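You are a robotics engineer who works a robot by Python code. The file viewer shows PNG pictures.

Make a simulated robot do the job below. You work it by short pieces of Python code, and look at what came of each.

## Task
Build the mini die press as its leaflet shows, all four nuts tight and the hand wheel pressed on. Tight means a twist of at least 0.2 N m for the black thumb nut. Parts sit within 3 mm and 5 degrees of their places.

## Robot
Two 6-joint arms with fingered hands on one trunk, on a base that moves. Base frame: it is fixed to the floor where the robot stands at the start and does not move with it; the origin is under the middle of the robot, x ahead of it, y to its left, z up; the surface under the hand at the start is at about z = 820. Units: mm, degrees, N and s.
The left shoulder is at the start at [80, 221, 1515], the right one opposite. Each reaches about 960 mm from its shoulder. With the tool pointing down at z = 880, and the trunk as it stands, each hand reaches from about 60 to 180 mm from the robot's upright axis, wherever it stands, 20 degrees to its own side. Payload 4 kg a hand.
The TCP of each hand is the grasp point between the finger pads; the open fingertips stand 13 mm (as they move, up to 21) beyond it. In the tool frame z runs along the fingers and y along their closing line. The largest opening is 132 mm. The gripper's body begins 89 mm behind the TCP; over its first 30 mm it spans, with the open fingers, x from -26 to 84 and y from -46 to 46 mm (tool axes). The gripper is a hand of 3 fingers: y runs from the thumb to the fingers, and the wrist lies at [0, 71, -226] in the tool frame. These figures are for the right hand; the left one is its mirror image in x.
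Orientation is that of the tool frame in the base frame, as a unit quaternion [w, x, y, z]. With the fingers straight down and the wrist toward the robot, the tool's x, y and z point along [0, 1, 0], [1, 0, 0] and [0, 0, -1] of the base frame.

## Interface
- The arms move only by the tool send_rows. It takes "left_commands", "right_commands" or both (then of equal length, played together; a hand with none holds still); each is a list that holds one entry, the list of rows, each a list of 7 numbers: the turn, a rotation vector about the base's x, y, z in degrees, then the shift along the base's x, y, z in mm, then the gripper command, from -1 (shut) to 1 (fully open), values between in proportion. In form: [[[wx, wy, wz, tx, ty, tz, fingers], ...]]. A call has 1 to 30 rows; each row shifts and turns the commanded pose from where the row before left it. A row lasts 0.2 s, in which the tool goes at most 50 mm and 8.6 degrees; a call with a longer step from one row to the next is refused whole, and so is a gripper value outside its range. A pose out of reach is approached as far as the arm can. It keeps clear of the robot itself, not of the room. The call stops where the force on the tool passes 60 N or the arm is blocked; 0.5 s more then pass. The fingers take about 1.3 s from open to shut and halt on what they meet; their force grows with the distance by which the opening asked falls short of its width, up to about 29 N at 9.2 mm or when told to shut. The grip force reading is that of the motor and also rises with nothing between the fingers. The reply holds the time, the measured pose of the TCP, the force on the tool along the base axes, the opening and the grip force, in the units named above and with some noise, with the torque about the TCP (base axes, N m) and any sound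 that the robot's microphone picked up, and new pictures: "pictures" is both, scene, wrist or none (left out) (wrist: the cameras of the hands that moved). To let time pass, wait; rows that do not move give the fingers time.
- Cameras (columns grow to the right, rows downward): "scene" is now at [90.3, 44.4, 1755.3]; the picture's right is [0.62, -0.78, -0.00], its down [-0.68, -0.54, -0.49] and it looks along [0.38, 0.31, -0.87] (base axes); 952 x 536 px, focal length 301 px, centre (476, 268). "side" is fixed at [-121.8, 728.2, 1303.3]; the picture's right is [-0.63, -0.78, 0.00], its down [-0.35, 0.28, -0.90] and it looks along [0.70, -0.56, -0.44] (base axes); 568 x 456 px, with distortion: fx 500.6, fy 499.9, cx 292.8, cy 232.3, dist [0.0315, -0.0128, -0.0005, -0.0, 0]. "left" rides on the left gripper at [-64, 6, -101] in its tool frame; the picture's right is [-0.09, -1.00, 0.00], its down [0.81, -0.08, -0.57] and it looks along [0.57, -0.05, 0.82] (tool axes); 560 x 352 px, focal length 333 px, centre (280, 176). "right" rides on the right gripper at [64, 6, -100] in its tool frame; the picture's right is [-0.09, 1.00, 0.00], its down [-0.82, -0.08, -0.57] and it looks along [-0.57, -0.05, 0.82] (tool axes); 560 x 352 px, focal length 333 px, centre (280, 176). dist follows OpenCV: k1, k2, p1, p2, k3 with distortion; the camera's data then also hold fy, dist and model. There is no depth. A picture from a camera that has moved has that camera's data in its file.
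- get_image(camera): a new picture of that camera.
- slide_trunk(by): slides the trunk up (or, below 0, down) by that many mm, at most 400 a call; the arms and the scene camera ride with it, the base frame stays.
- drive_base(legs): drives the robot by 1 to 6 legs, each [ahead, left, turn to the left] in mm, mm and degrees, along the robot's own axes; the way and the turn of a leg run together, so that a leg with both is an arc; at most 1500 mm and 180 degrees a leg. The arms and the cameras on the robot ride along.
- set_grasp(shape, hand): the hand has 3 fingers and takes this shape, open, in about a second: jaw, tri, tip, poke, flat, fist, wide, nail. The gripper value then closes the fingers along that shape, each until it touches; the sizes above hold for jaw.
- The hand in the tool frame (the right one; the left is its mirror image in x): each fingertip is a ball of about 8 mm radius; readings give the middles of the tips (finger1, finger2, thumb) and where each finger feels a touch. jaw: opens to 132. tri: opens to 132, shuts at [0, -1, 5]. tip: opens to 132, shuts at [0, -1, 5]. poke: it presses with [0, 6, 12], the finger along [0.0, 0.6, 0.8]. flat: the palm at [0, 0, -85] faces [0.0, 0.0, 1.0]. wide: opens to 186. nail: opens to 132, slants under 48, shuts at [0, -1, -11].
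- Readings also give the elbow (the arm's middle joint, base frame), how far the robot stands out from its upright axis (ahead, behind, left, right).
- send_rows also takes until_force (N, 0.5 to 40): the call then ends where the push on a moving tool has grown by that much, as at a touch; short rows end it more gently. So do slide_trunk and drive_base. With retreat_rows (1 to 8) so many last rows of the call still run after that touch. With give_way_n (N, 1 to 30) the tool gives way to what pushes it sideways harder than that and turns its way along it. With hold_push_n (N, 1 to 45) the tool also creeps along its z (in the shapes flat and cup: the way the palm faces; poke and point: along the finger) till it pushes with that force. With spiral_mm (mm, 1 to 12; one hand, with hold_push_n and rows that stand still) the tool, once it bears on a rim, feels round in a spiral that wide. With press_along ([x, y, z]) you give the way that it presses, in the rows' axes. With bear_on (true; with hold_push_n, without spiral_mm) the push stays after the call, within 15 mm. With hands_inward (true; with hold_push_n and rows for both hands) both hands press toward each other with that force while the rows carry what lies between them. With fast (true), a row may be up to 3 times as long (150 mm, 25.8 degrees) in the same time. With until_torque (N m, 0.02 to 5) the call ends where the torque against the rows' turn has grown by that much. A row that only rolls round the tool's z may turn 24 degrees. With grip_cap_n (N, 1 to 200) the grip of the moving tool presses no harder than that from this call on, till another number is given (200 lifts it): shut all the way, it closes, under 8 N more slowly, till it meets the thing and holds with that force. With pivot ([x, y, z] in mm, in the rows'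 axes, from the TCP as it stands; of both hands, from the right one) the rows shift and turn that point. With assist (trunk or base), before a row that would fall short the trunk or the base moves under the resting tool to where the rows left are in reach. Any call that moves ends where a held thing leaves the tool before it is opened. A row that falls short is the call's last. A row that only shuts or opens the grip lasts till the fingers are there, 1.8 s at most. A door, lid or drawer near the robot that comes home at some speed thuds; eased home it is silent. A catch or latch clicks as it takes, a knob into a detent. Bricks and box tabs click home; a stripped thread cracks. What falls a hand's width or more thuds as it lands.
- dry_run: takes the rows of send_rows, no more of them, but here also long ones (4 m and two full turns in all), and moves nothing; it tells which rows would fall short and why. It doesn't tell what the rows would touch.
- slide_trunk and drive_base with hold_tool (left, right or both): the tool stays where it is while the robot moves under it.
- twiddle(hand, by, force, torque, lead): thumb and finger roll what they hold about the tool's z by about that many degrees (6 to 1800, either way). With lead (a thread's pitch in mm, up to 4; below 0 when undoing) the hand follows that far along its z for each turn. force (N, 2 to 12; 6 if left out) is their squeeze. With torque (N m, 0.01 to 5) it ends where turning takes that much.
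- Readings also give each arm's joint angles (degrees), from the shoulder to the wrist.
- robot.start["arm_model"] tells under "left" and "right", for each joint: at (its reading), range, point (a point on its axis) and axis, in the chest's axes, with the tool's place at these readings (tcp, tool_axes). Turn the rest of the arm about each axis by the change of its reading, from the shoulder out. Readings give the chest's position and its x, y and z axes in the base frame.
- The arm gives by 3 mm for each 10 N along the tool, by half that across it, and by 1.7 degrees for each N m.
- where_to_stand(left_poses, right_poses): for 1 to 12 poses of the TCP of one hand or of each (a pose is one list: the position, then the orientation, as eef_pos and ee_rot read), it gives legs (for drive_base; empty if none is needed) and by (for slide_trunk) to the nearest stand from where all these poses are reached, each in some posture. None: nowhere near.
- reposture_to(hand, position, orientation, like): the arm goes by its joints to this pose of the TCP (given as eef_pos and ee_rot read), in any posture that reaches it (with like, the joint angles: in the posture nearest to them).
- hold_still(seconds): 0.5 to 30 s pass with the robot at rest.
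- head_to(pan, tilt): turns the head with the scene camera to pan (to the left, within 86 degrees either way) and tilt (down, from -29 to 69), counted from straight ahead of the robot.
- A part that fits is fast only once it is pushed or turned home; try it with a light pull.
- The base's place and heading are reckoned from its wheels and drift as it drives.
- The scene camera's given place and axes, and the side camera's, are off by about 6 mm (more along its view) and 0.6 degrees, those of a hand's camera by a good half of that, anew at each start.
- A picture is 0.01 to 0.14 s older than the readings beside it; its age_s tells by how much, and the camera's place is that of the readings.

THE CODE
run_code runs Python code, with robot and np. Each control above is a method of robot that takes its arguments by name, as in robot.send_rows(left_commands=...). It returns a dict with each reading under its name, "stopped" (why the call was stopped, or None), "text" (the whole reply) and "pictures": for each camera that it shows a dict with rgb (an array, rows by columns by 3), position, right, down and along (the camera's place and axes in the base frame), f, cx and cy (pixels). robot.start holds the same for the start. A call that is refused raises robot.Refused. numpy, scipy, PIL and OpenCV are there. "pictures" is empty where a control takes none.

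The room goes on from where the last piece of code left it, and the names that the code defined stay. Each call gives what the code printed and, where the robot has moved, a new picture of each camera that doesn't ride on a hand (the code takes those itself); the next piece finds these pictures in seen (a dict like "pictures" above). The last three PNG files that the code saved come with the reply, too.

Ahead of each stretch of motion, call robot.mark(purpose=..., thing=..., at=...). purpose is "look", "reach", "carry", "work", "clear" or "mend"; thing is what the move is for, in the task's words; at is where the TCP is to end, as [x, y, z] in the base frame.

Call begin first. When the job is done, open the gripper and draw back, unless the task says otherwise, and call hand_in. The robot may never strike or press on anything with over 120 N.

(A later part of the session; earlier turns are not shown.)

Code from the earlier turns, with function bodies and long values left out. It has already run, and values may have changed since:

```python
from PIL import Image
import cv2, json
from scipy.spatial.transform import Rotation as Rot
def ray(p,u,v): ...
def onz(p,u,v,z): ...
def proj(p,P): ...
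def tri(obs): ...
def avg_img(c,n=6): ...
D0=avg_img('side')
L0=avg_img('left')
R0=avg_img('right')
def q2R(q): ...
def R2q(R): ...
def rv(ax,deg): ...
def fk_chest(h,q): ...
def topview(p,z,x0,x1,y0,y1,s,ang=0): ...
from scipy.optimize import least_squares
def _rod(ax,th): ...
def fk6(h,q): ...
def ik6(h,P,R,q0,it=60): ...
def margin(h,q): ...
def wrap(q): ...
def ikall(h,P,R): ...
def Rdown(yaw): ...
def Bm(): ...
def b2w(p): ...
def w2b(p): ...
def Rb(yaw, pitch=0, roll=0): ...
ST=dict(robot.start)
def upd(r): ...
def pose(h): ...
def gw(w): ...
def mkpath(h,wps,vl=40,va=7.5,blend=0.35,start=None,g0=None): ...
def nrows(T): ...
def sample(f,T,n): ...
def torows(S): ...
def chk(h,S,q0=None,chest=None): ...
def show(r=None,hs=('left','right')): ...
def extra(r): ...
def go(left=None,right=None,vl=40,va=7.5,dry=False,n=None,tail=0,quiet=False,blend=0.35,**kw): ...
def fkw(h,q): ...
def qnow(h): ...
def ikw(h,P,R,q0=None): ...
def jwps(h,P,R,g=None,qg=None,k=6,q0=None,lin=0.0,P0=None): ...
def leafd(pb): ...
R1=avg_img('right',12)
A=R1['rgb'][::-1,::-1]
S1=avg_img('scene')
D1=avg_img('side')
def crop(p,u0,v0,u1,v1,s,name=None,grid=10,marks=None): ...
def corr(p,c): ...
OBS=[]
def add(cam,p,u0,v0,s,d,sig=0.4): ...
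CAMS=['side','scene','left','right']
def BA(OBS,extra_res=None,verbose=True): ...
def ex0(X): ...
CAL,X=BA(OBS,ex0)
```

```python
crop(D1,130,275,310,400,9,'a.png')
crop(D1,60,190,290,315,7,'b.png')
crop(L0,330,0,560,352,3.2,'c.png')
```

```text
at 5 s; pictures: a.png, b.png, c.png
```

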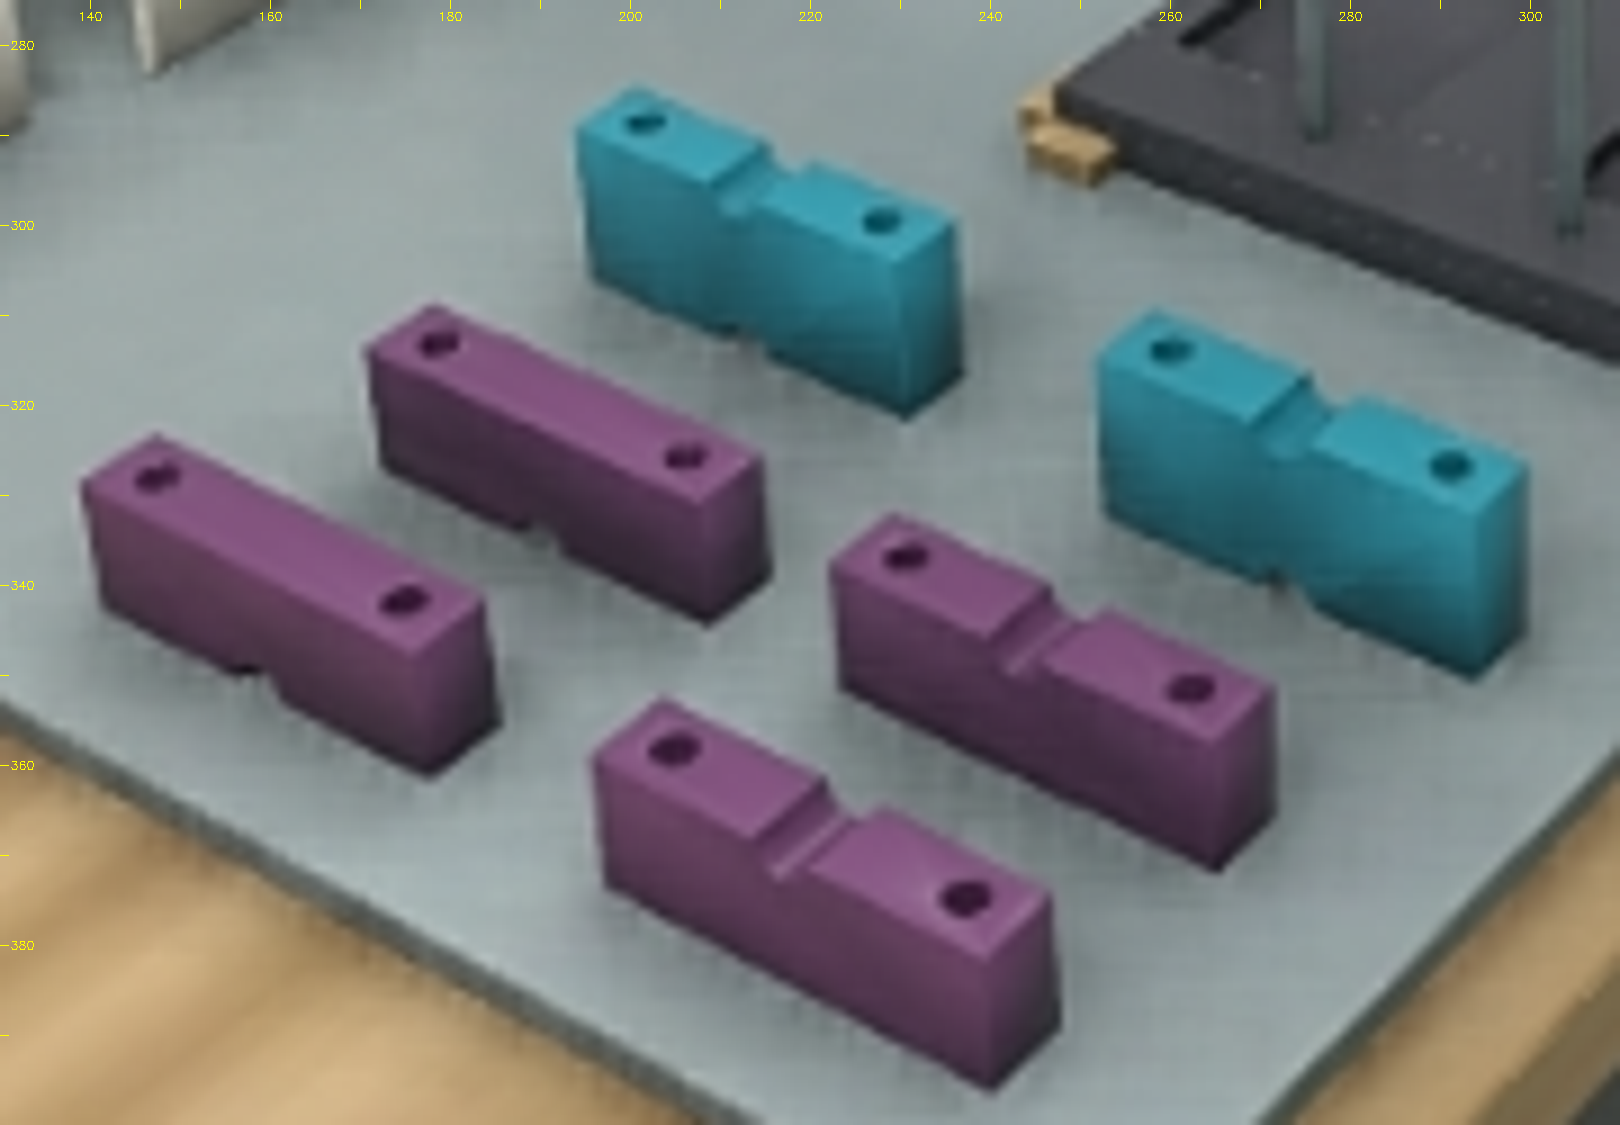

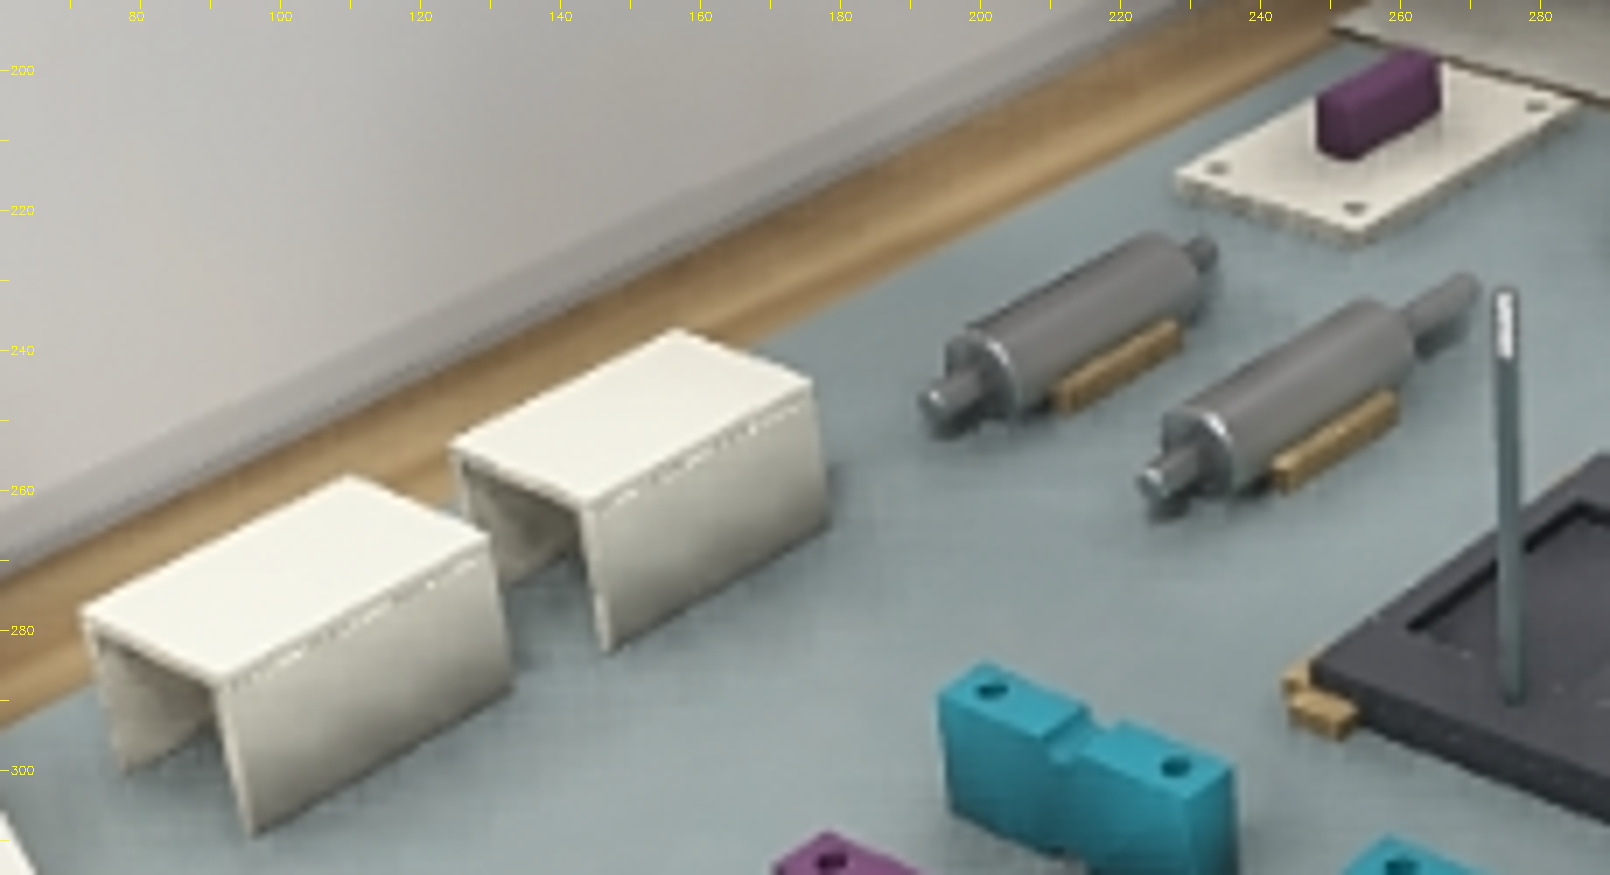

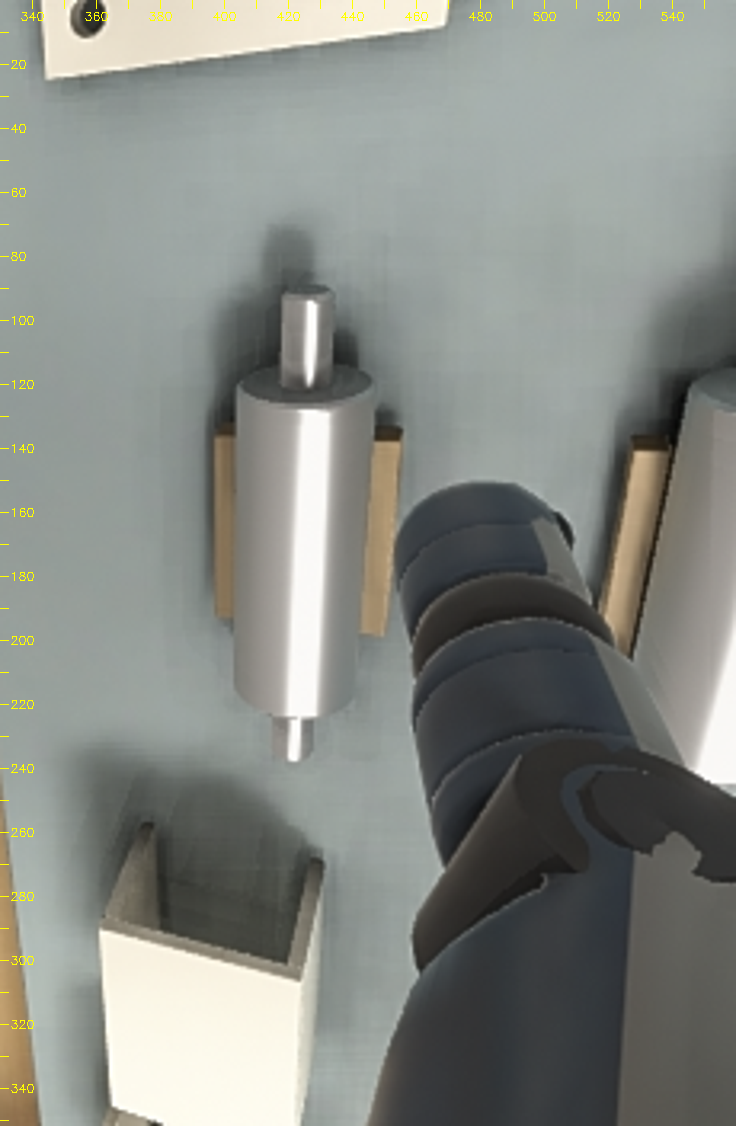

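```python
add('side',D1,60,190,7,dict(T2tBR=(678,328),T2tFR=(811,380),T2bFR=(831,524),r2endR=(1203,253)))
add('left',L0,330,0,3.2,dict(T2tBR=(100,929),T2tFR=(300,979),T2bFR=(325,862),r2endR=(308,292)),0.7)
CAL,X=BA(OBS,ex0)
for k in X: print(k,w2b(X[k]))
Dc=corr(D1,CAL['side'])
def P_(u0,v0,s,x,y,z,p=None): return w2b(onz(p or Dc,u0+x/s,v0+y/s,z))
def height(u0,v0,s,b,t,zb,p=None):
    p=p or Dc
    B=onz(p,u0+b[0]/s,v0+b[1]/s,zb); o,d=ray(p,u0+t[0]/s,v0+t[1]/s)
    k=((B-o)[:2]@d[:2])/(d[:2]@d[:2]); return (o+k*d)[2]-zb
ZM=825
print('lower',height(130,275,9,(992,1093),(981,958),ZM),height(130,275,9,(1218,873),(1215,740),ZM))
print('teal',height(130,275,9,(1474,682),(1477,514),ZM),height(130,275,9,(906,421),(895,262),ZM))
print('cap',height(130,275,9,(430,779),(412,652),ZM),height(130,275,9,(708,627),(697,501),ZM))
print('table',height(60,190,7,(253,838),(222,679),ZM),height(60,190,7,(608,655),(587,503),ZM))
print('base',height(235,200,9,(833,1100),(833,1043),ZM))
for n,(h1,h2,z) in dict(lowB=((674,748),(966,897),853),lowA=((905,555),(1191,688),853),tealA=((1171,349),(1451,465),860),tealB=((645,122),(881,220),860),capA=((439,343),(685,456),852),capB=((157,477),(404,600),852)).items():
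    a=P_(130,275,9,*h1,z);b=P_(130,275,9,*h2,z); print(n,(a+b)/2,a-b)
print('lowB corners',[P_(130,275,9,*c,853) for c in [(591,754),(664,695),(1053,891),(981,958)]])
print('notch',[P_(130,275,9,*c,853) for c in [(752,836),(815,868)]])
print('T1',[P_(60,190,7,*c,875) for c in [(79,611),(350,476),(490,537),(222,679)]])
print('T2',[P_(60,190,7,*c,875) for c in [(449,443),(678,328),(811,380),(587,503)]])
print('base',[P_(235,200,9,*c,838.5) for c in [(110,762),(833,1043),(1168,718),(487,489)]])
print('pocketB',[P_(235,200,9,*c,838.5) for c in [(230,716),(456,553),(668,624)]])
print('pocketF',[P_(235,200,9,*c,838.5) for c in [(824,678),(1062,763),(866,958)]])
print('rods',[P_(235,200,9,*c,838.5) for c in [(371,808),(626,907),(657,587),(899,668)]])
print('rodtops',[P_(235,200,9,*c,948) for c in [(360,283),(627,363),(660,91),(917,162)]])
print('rollers',[P_(60,190,7,*c,839) for c in [(934,405),(1203,253),(1152,483),(1467,288)]])
Lc=corr(L0,CAL['left'])
print('roller2',[P_(330,0,3.2,*c,839,Lc) for c in [(235,390),(376,390),(281,300),(335,300),(308,292),(306,386)]])
Rc=corr(R0,CAL['right'])
print('washer',[P_(0,0,4.5,*c,835,Rc) for c in [(762,105),(879,118),(797,108),(840,114)]])
print('nut',[P_(0,0,4.5,*c,840,Rc) for c in [(527,385),(676,410),(581,392),(622,400)]])
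print('wheel',[P_(235,200,9,*c,858) for c in [(522,120),(733,120)]], [P_(235,200,9,*c,826) for c in [(584,228),(660,228)]])
```

```text
side [-0.32  0.04  0.28  1.33  1.01  1.51]
scene [ 0.41  0.2  -0.18  3.11 -1.32 -3.57]
left [ 0.02  0.02 -0.02  0.21 -0.22  1.79]
right [ 0.03 -0.07  0.06 -0.33 -0.54 -7.01]
rms 0.3618172510904329 [('scene', 'w2', [-0.3, -2.1])]
T2bFR [723.71 188.26 827.84]
T2tBR [774.34 188.72 872.27]
T2tFR [724.03 188.43 871.22]
c2B [595.44 369.22 852.01]
mFR [ 387.05 -159.9   823.97]
nBL [473.84 -52.62 840.77]
nBR [ 478.45 -113.99  840.79]
nFL [422.39 -55.48 840.78]
nFR [ 423.68 -106.8   840.82]
r2endR [733.24  24.33 839.44]
rbFL [455.57 167.97 839.7 ]
rbFR [456.1   71.05 839.81]
rtFR [456.11  71.07 949.39]
t1F [418.16 259.14 860.9 ]
tpBL [778.22 -32.95 834.21]
tpFL [723.18 -34.26 834.24]
tpFR [ 723.7  -131.65  834.21]
w1 [534.46  -3.36 836.08]
w2 [535.36 -50.07 836.02]
w3 [535.69 -88.73 836.1 ]
w4 [ 532.15 -129.1   836.05]
wh [623.23 -86.11 861.79]
lower 25.24330839169545 25.674073355020596
teal 33.39614884329171 33.319022526490244
cap 24.986564136760535 25.413021479639383
table 43.39227860713868 44.01935339200304
base 12.051559859634153
lowB [452.52 370.48 853.  ] [55.98  0.32  0.  ]
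lowA [453.75 317.27 853.  ] [56.32  0.33  0.  ]
tealA [446.9  258.34 860.  ] [55.78  0.6   0.  ]
tealB [566.79 257.43 860.  ] [55.26  0.38  0.  ]
capA [556.8  317.65 852.  ] [55.72  0.54  0.  ]
capB [567.54 368.71 852.  ] [55.68  0.66  0.  ]
lowB corners [array([489.71, 378.47, 853.  ]), array([489.99, 362.84, 853.  ]), array([415.13, 362.46, 853.  ]), array([414.98, 378.36, 853.  ])]
notch [array([458.1, 378.1, 853. ]), array([446.15, 377.94, 853.  ])]
T1 [array([773.63, 366.98, 875.  ]), array([774.93, 292.13, 875.  ]), array([722.76, 292.26, 875.  ]), array([721.82, 366.41, 875.  ])]
T2 [array([768.52, 267.61, 875.  ]), array([769.72, 192.25, 875.  ]), array([718.61, 193.16, 875.  ]), array([716.42, 268.43, 875.  ])]
base [array([563.36, 182.05, 838.5 ]), array([404.23, 181.19, 838.5 ]), array([405.15,  55.26, 838.5 ]), array([565.14,  55.03, 838.5 ])]
pocketB [array([554.63, 156.33, 838.5 ]), array([554.95,  80.65, 838.5 ]), array([503.62,  79.92, 838.5 ])]
pocketF [array([467.3 ,  79.96, 838.5 ]), array([414.3 ,  80.82, 838.5 ]), array([412.4 , 156.39, 838.5 ])]
rods [array([513.1 , 166.95, 838.5 ]), array([456.06, 167.13, 838.5 ]), array([513.37,  68.97, 838.5 ]), array([457.1 ,  68.49, 838.5 ])]
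rodtops [array([513.03, 166.82, 948.  ]), array([457.59, 165.8 , 948.  ]), array([514.41,  68.25, 948.  ]), array([457.49,  68.53, 948.  ])]
rollers [array([732.83, 139.  , 839.  ]), array([734.58,  23.82, 839.  ]), array([653.75, 137.9 , 839.  ]), array([654.46,  -2.03, 839.  ])]
roller2 [array([747.38,  45.99, 839.  ]), array([719.17,  45.39, 839.  ]), array([738.38,  25.93, 839.  ]), array([727.99,  26.16, 839.  ]), array([733.19,  24.37, 839.  ]), array([732.77,  44.77, 839.  ])]
washer [array([527.54, -84.79, 835.  ]), array([543.76, -93.29, 835.  ]), array([532.45, -87.21, 835.  ]), array([538.31, -90.49, 835.  ])]
nut [array([ 467.32, -107.79,  840.  ]), array([ 488.6 , -121.04,  840.  ]), array([ 475.21, -112.26,  840.  ]), array([ 480.94, -116.07,  840.  ])]
wheel [array([641.1 , -68.08, 858.  ]), array([599.69, -96.15, 858.  ])] [array([632.88, -82.36, 826.  ]), array([617.68, -92.67, 826.  ])]
at 5 s; pictures: none, as the robot has not moved
```

```python
def Rloc(yaw,pitch=0,roll=0): return rv([1,0,0],roll)@rv([0,1,0],-pitch)@Rdown(yaw)
def ev(h,p,R,stand,q0):
    a0,l0,hd,dz=stand; M=rv([0,0,1],hd)
    q,ok=ik6(h,M.T@(np.array(p)-[a0,l0,0])-[9,1,1513+dz],M.T@R,q0); return q,(margin(h,q) if ok else -99)
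qL90=[0,10,90,40,-95,100]; qL180=[-10,30,60,-15,-60,-160]; qR180=[-15,30,60,-15,-60,-160]; qRm90=[0,10,90,40,-95,100]
for stand in [(0,123,0,-100),(30,123,0,-100),(30,123,0,-50)]:
    print(stand)
    for roll in [-15,-8,0,8,15]:
        q,m=ev('left',(748,329,868),Rloc(180,0,roll),stand,qL180); q2,m2=ev('right',(751,-82,850),Rloc(180,0,roll),stand,qR180); q3,m3=ev('right',(532,-129,840),Rloc(180,0,roll),stand,qR180)
        print(roll,q.round(),round(m),q2.round(),round(m2),q3.round(),round(m3))
```

```text
(0, 123, 0, -100)
-15 [   4.   37.   51.   19.  -49. -186.] -14 [  -7.   39.   44.  -23.  -46. -168.] 4 [  -4.   -1.  100.  -16.  -60. -178.] -6
-8 [   2.   36.   53.    9.  -49. -182.] -10 [  -5.   38.   47.  -13.  -46. -173.] -1 [  -0.   -1.  101.   -7.  -60. -182.] -10
0 [  -1.   36.   53.   -1.  -50. -178.] -6 [  -2.   37.   48.   -1.  -46. -178.] -6 [   5.   -0.  101.    3.  -61. -185.] -13
8 [  -4.   36.   52.  -12.  -50. -174.] -2 [   2.   38.   47.   10.  -45. -183.] -11 [   9.    0.  100.   14.  -62. -189.] -17
15 [  -7.   37.   50.  -21.  -50. -170.] 2 [   4.   38.   45.   20.  -45. -188.] -16 [  13.    1.   98.   22.  -63. -192.] -20
(30, 123, 0, -100)
-15 [   4.   30.   62.   18.  -54. -185.] -13 [  -7.   32.   56.  -21.  -51. -170.] 2 [  -4.   -5.  105.  -17.  -61. -178.] -6
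-8 [   2.   30.   64.    9.  -54. -181.] -9 [  -5.   31.   59.  -12.  -51. -174.] -2 [  -0.   -5.  106.   -7.  -61. -182.] -10
0 [  -2.   30.   64.   -1.  -54. -178.] -6 [  -2.   31.   60.   -1.  -50. -178.] -6 [   5.   -5.  106.    4.  -61. -186.] -14
8 [  -5.   30.   63.  -11.  -54. -175.] -3 [   2.   31.   59.    9.  -50. -182.] -10 [  10.   -4.  105.   14.  -63. -190.] -18
15 [  -7.   31.   61.  -20.  -54. -172.] 0 [   4.   31.   58.   19.  -50. -186.] -14 [  14.   -4.  103.   23.  -64. -192.] -20
(30, 123, 0, -50)
-15 [   4.   32.   51.   21.  -45. -189.] -17 [  -7.   35.   43.  -25.  -41. -164.] 8 [  -4.   -5.   96.  -18.  -53. -175.] -3
-8 [   2.   31.   53.   10.  -45. -184.] -12 [  -5.   33.   46.  -14.  -41. -171.] 1 [  -0.   -5.   98.   -8.  -52. -180.] -8
0 [  -2.   31.   53.   -1.  -45. -178.] -6 [  -2.   33.   48.   -2.  -41. -178.] -6 [   5.   -5.   98.    4.  -53. -186.] -14
8 [  -5.   32.   52.  -13.  -45. -172.] 0 [   2.   33.   47.   11.  -40. -185.] -13 [  10.   -4.   97.   16.  -55. -192.] -20
15 [  -7.   33.   50.  -23.  -45. -167.] 5 [   4.   34.   45.   22.  -40. -191.] -19 [  15.   -4.   95.   25.  -56. -196.] -24
at 5 s; pictures: none, as the robot has not moved
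```

```python
PA=[('left','low',(452,370,848),Rloc(90),qL90),('left','capB',(567,369,848),Rloc(90),qL90),('left','capBup',(567,369,980),Rloc(90),qL90),('left','tealB',(567,257,855),Rloc(90),qL90),
('left','Lup',(485,167,995),Rloc(90),qL90),('left','Rup',(485,69,995),Rloc(90),qL90),('left','Rdn',(485,69,860),Rloc(90),qL90),
('left','T1',(748,329,868),Rloc(180),qL180),('left','T2',(745,229,868),Rloc(180),qL180),('left','Tn',(440,118,880),Rloc(180,8),qL180),('left','Tf',(530,118,880),Rloc(180,-8),qL180),('left','Tnup',(440,118,1010),Rloc(180),qL180),
('right','r1',(654,81,843),Rloc(180),qR180),('right','r2',(733,81,843),Rloc(180),qR180),('right','rup',(485,118,985),Rloc(180),qR180),('right','rdn',(485,118,868),Rloc(180),qR180)]
for stand in [(10,200,0,0),(10,200,0,-50),(10,200,0,-100),(-30,200,0,-80)]:
    print(stand,[(n,round(ev(h,p,R,stand,q)[1])) for h,n,p,R,q in PA])
PB=[('right','tp',(751,-82,850),Rloc(180),qR180),('right','tpup',(485,118,985),Rloc(180),qR180),('right','w4',(532,-129,840),Rloc(180),qR180),('right','w1',(534,-3,840),Rloc(180),qR180),
('right','nut',(423,-107,840),Rloc(180),qR180),('right','FR',(457,69,950),Rloc(180),qR180),('right','FL',(457,167,950),Rloc(180),qR180),('right','BL',(513,167,950),Rloc(180),qR180),('right','FLup',(457,167,985),Rloc(180),qR180),
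('right','wh',(623,-86,856),Rloc(180,0,-30),qR180),('right','whput',(485,5,864),Rloc(180,0,60),qR180),('right','wh45',(623,-86,856),Rloc(180,0,-45),qR180),('right','whput45',(485,5,864),Rloc(180,0,45),qR180),('right','whput70',(485,5,864),Rloc(180,0,70),qR180)]
for stand in [(10,20,0,0),(10,20,0,-50),(10,20,0,-100),(10,-20,0,-80)]:
    print(stand,[(n,round(ev(h,p,R,stand,q)[1])) for h,n,p,R,q in PB])
for h,n,p,R,q in PB[-5:]: print(n,ev(h,p,R,(10,20,0,-50),q))
Sc=corr(S1,CAL['scene'])
for z in (100,250,400): print([w2b(onz(Sc,u,v,z)).round() for u,v in [(455,396),(475,397),(500,415),(530,450)]])
print(w2b(onz(Dc,77,340,824)),w2b(onz(Dc,0,362,824)),w2b(onz(Sc,437,228,824)),w2b(onz(Sc,446,149,1060)))
```

```text
(10, 200, 0, 0) [('low', 26), ('capB', 30), ('capBup', 13), ('tealB', 39), ('Lup', 26), ('Rup', 34), ('Rdn', 53), ('T1', -99), ('T2', -99), ('Tn', 54), ('Tf', 35), ('Tnup', 32), ('r1', 11), ('r2', -99), ('rup', 15), ('rdn', 22)]
(10, 200, 0, -50) [('low', 20), ('capB', 23), ('capBup', 7), ('tealB', 32), ('Lup', 20), ('Rup', 27), ('Rdn', 46), ('T1', 6), ('T2', 23), ('Tn', 47), ('Tf', 32), ('Tnup', 25), ('r1', 8), ('r2', 8), ('rup', 13), ('rdn', 19)]
(10, 200, 0, -100) [('low', 13), ('capB', 17), ('capBup', 2), ('tealB', 25), ('Lup', 13), ('Rup', 21), ('Rdn', 39), ('T1', 4), ('T2', 17), ('Tn', 41), ('Tf', 29), ('Tnup', 17), ('r1', 6), ('r2', 6), ('rup', 11), ('rdn', 16)]
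(-30, 200, 0, -80) [('low', 17), ('capB', 22), ('capBup', 6), ('tealB', 29), ('Lup', 16), ('Rup', 24), ('Rdn', 42), ('T1', 6), ('T2', -99), ('Tn', 42), ('Tf', 29), ('Tnup', 23), ('r1', 6), ('r2', 9), ('rup', 10), ('rdn', 15)]
(10, 20, 0, 0) [('tp', -99), ('tpup', 36), ('w4', 8), ('w1', 31), ('nut', 20), ('FR', 36), ('FL', 41), ('BL', 42), ('FLup', 36), ('wh', 32), ('whput', -35), ('wh45', -99), ('whput45', -14), ('whput70', -46)]
(10, 20, 0, -50) [('tp', 12), ('tpup', 31), ('w4', 6), ('w1', 26), ('nut', 17), ('FR', 32), ('FL', 34), ('BL', 38), ('FLup', 29), ('wh', 22), ('whput', -22), ('wh45', 31), ('whput45', -4), ('whput70', -33)]
(10, 20, 0, -100) [('tp', 8), ('tpup', 24), ('w4', 4), ('w1', 23), ('nut', 14), ('FR', 28), ('FL', 27), ('BL', 32), ('FLup', 22), ('wh', 15), ('whput', -11), ('wh45', 20), ('whput45', 4), ('whput70', -21)]
(10, -20, 0, -80) [('tp', 15), ('tpup', 27), ('w4', 12), ('w1', 29), ('nut', 23), ('FR', 30), ('FL', 30), ('BL', 35), ('FLup', 26), ('wh', 22), ('whput', -11), ('wh45', 29), ('whput45', 9), ('whput70', -24)]
wh (array([ -26.44,   22.09,   60.7 ,  -45.87,  -61.13, -149.56]), np.float64(22.440033486879372))
whput (array([  -1.84,   -6.79,   84.35,   69.96,  -43.12, -194.2 ]), np.float64(-22.195277252504468))
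wh45 (array([ -30.95,   30.04,   41.55,  -61.55,  -64.62, -141.2 ]), np.float64(30.79673999829666))
whput45 (array([  -8.23,   -8.14,   93.7 ,   42.31,  -41.26, -175.75]), np.float64(-3.7521083497782115))
whput70 (array([   1.15,   -4.64,   75.79,   86.24,  -47.21, -204.69]), np.float64(-32.694028388912244))
[array([238., 182., 100.]), array([273.,  86., 100.]), array([244., -60., 100.]), array([ 158., -242.,  100.])]
[array([226., 167., 250.]), array([257.,  79., 250.]), array([231., -54., 250.]), array([ 153., -219.,  250.])]
[array([213., 152., 400.]), array([241.,  73., 400.]), array([218., -47., 400.]), array([ 147., -196.,  400.])]
[690.98 424.28 824.  ] [737.22 513.06 824.  ] [698.74 421.16 824.  ] [ 863.99  438.85 1060.  ]
at 5 s; pictures: none, as the robot has not moved
```

```python
tl=np.array([445,130,1040.])
w=jwps('left',tl,Rdown(90),g=gw(40),qg=qL90,k=8)
for p,r,g in w: print(p,w2b(p),w2b(p+r@[0,70,5]),w2b(p+r@[0,-70,5]))
rows=go(left=w,dry=True)
```

```text
[713.43 215.64 989.3 ] [745.28   6.74 989.3 ] [ 808.21    4.46 1020.29] [687.36   8.25 949.69]
[691.42 210.36 990.75] [722.67   7.85 990.75] [ 784.64   21.   1020.97] [665.77  -5.51 951.91]
[662.78 203.19 993.08] [693.17   9.   993.08] [ 751.75   36.53 1020.2 ] [639.37 -18.25 957.18]
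[628.22 193.51 996.71] [657.28   9.41 996.71] [ 710.45   49.56 1018.77] [608.35 -30.14 965.62]
[ 588.5   181.05 1002.36] [ 615.66    8.6  1002.36] [ 661.8    59.13 1017.95] [572.96 -41.19 977.41]
[ 544.31  165.93 1010.89] [ 569.      6.5  1010.89] [ 606.93   64.94 1019.32] [533.51 -51.28 992.78]
[ 496.29  148.65 1023.18] [ 518.06    3.38 1023.18] [ 547.02   67.29 1024.51] [ 490.37  -60.12 1011.93]
[ 445.  130. 1040.] [ 463.6    -0.12 1040.  ] [ 483.25   67.06 1035.  ] [ 443.95  -67.31 1035.  ]
left n 15 margins [10, 10, 10, 9, 9, 9, 8, 8, 8, 7, 7, 7, 6, 6, 6, 6] q [  -3.    1.  117.   43. -109.  111.]
every row is in reach
left fingertips at the last pose, as now bent (base frame): [[456.0, 203.0, 1037.0], [432.0, 203.0, 1037.0], [444.0, 54.0, 1037.0]]
at 5 s; pictures: scene, side
```

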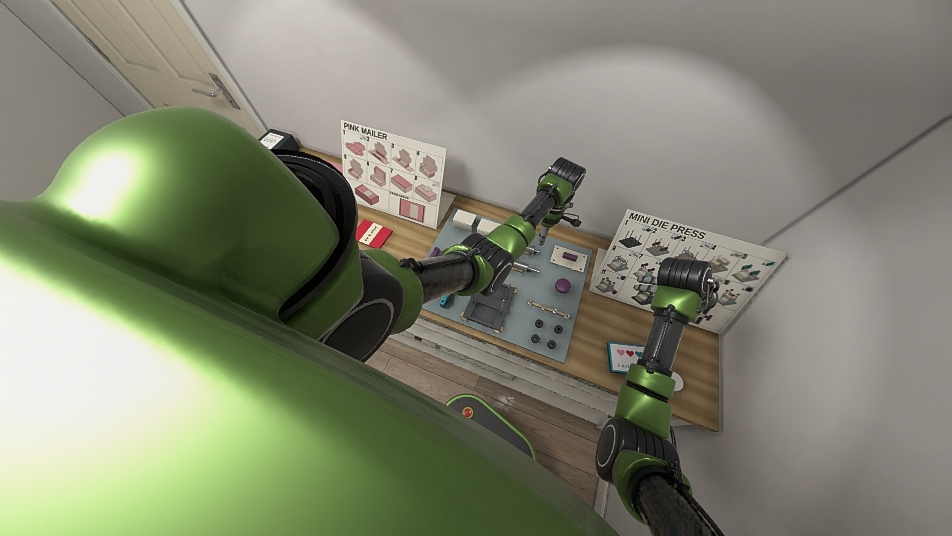

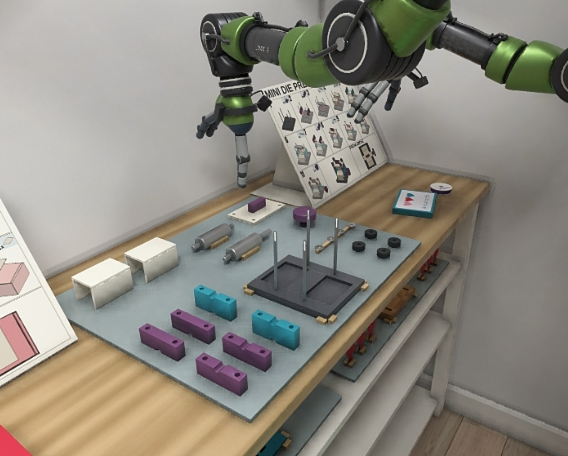

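```python
tl=np.array([480,130,1040.])
w=jwps('left',tl,Rdown(90),g=gw(36),qg=qL90,k=8)
robot.mark(purpose='reach',thing='lower bearing block',at=b2w([495,325,980]).tolist())
r=go(left=w)
print(ST['left_fingertips'])
L1=avg_img('left')
Image.fromarray(L1['rgb']).resize((1680,1056),Image.BICUBIC).save('a.png')
r=upd(robot.drive_base(legs=[[-11,195,16.7]])); print(r['text'])
```

```text
left b [ 495.27  -12.61 1041.4 ] yaw 73.6 z [0.005, 0.003, -1.0] F [-0.1   0.03 -0.2 ] T [0.02 0.01 0.01] w 35.5 g 0.1 q [-3, 6, 112, 42, -108, 110]
  | left joints allow a turn about the tool's z of: [10.0, -70.0]
[[-12.0, 26.5, 5.1], [12.2, 26.3, 4.8], [-0.1, -26.9, 3.3]]
clock: 11.7
left_eef_pos: [388.2, 440.7, 1041.0]
left_ee_rot: [0.002, -0.135, 0.991, 0.003]
left_force: [0.6, 0.5, 1.0]
left_torque: [0.0, -0.01, 0.0]
left_gripper_width: 35.5
left_grasp_force: 0.1
left_shape: jaw
left_fingertips: [[-12.0, 26.5, 5.1], [12.2, 26.3, 4.8], [-0.1, -26.9, 3.3]]
left_joint angles: [-3.4, 5.5, 0.0, 111.8, 42.3, -108.5, 110.3]
left_elbow: [51.6, 439.6, 1146.6]
right_eef_pos: [644.2, 224.0, 1036.0]
right_ee_rot: [0.204, -0.228, 0.95, 0.068]
right_force: [-0.1, 0.1, 0.1]
right_torque: [0.01, -0.01, -0.01]
right_gripper_width: 131.9
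right_grasp_force: 0.0
right_shape: jaw
right_fingertips: [[11.1, 74.1, 5.2], [-11.8, 73.9, 5.0], [0.3, -75.3, 4.1]]
right_joint angles: [-13.4, 18.2, 0.0, 90.5, -38.9, -86.6, -84.3]
right_elbow: [233.5, 73.3, 1170.8]
trunk travel left (down, up): [-767.0, 73.0]
robot x, y, heading: [-37.4, 187.1, 15.9]
stands out: [695.0, 290.0, 296.0, 308.0]
chest position: [-33.2, 189.7, 1514.7]
chest axes: [[0.9624, 0.2716, -0.0025], [-0.2716, 0.9624, 0.0006], [0.0026, 0.0001, 1.0]]
head pan, tilt: [38.7, 60.6]
at 12 s; pictures: scene, side, a.png
```

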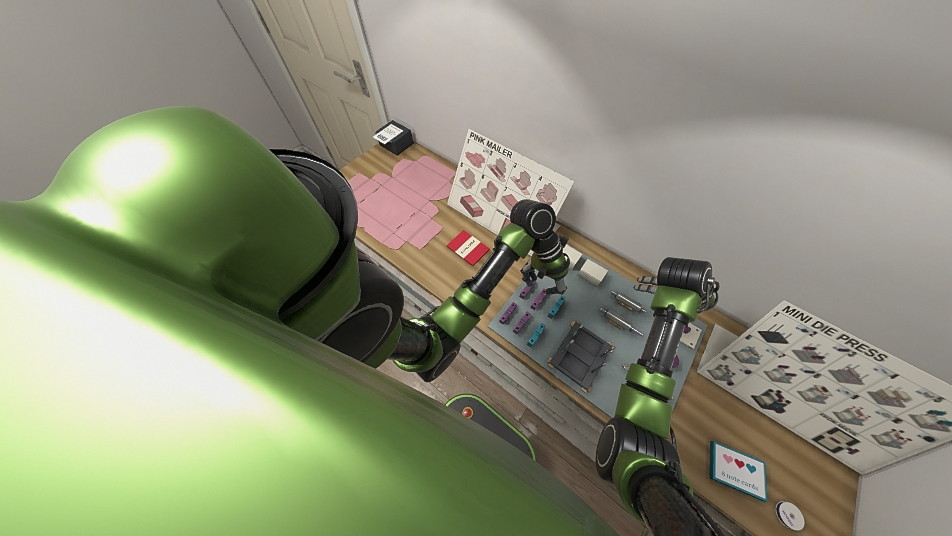

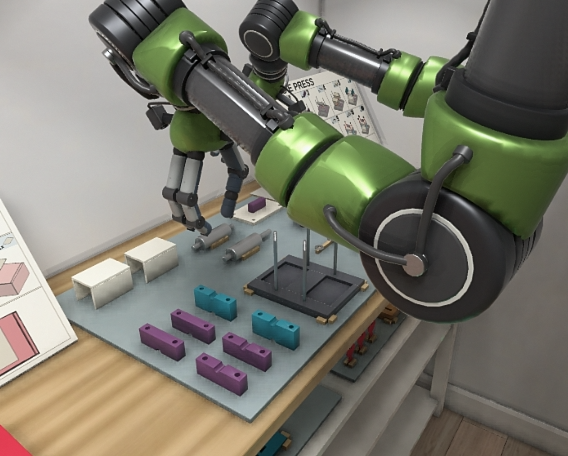

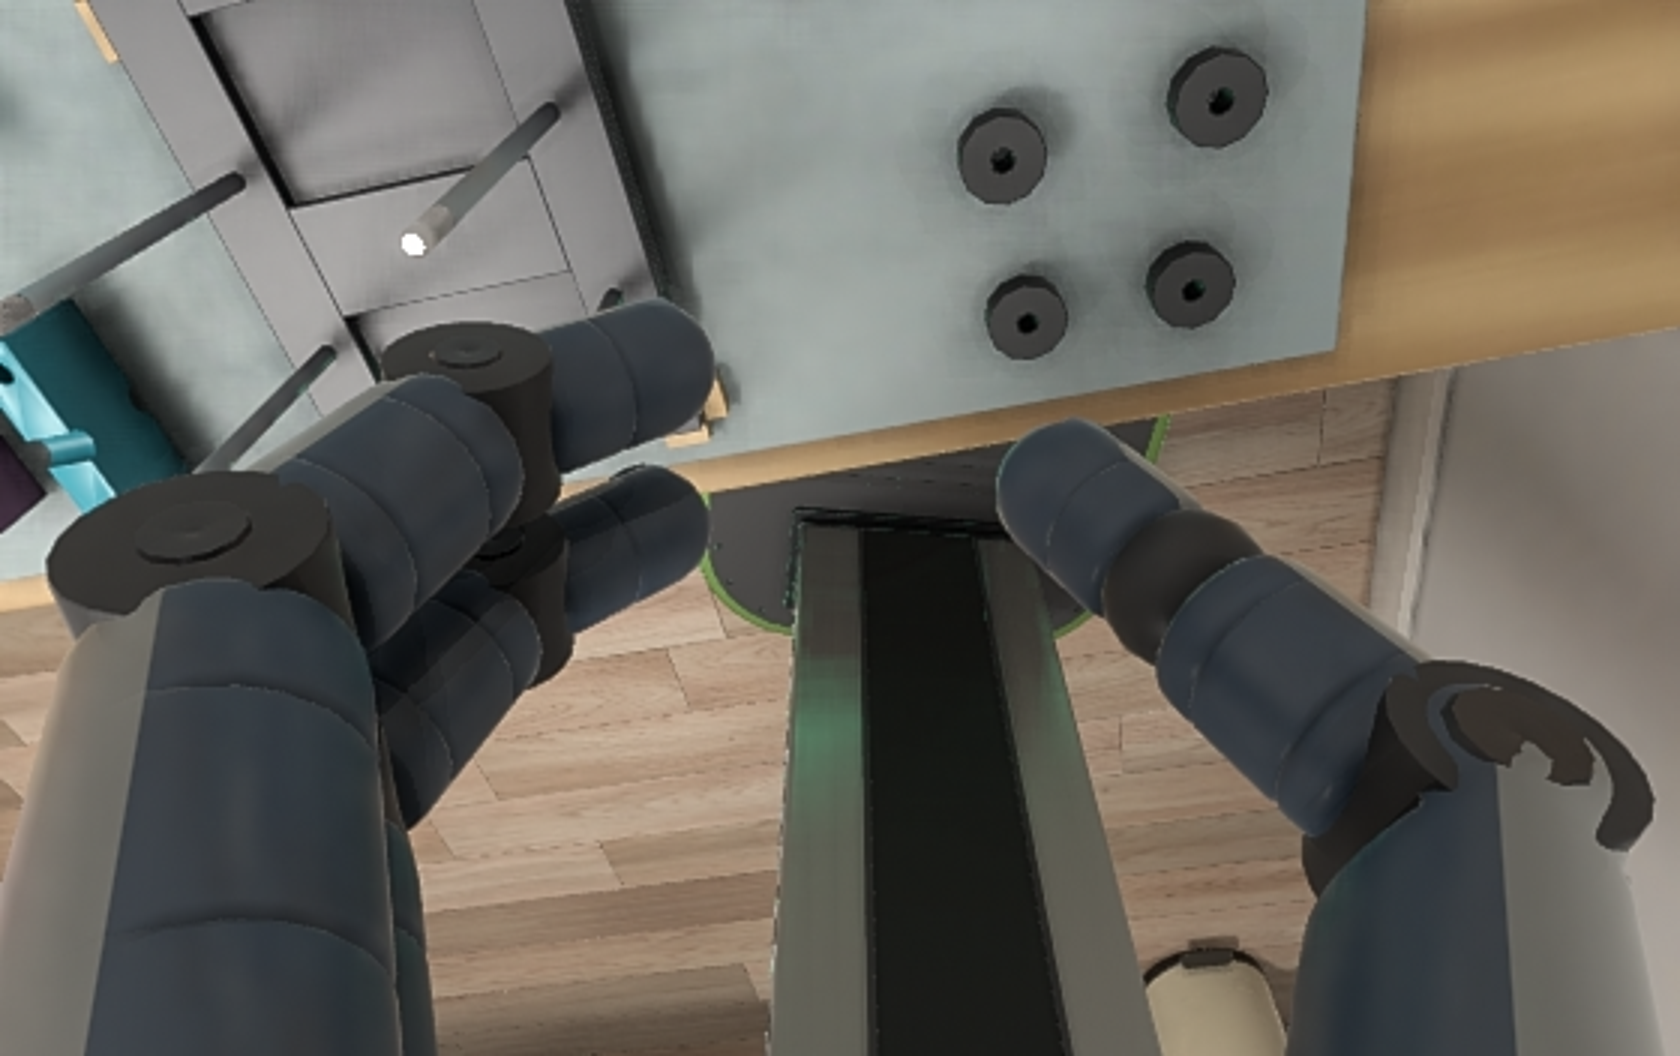

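```python
L2=avg_img('left'); R2=avg_img('right'); S2=avg_img('scene')
r=upd(robot.slide_trunk(by=-60)); show(r); print(ST['chest position'])
L3=avg_img('left'); R3=avg_img('right'); S3=avg_img('scene')
crop(L2,0,0,560,352,3,'a.png',grid=20); crop(L3,0,0,560,352,3,'b.png',grid=20); crop(R3,0,0,560,352,3,'c.png',grid=20);
```

```text
left b [497.56 315.53 981.9 ] yaw 89.3 z [0.005, 0.003, -1.0] F [0.56 0.15 0.4 ] T [0.01 0.02 0.02] w 35.5 g 0.0 q [-3, 6, 112, 42, -108, 110]
right b [681.95  35.42 976.9 ] yaw 101.1 z [0.404, 0.113, -0.908] F [ 0.1  -0.03  0.9 ] T [-0.01  0.02  0.03] w 131.9 g 0.0 q [-13, 18, 91, -39, -87, -84]
[-33.2, 189.9, 1454.9]
at 13 s; pictures: scene, side, a.png, b.png, c.png
```

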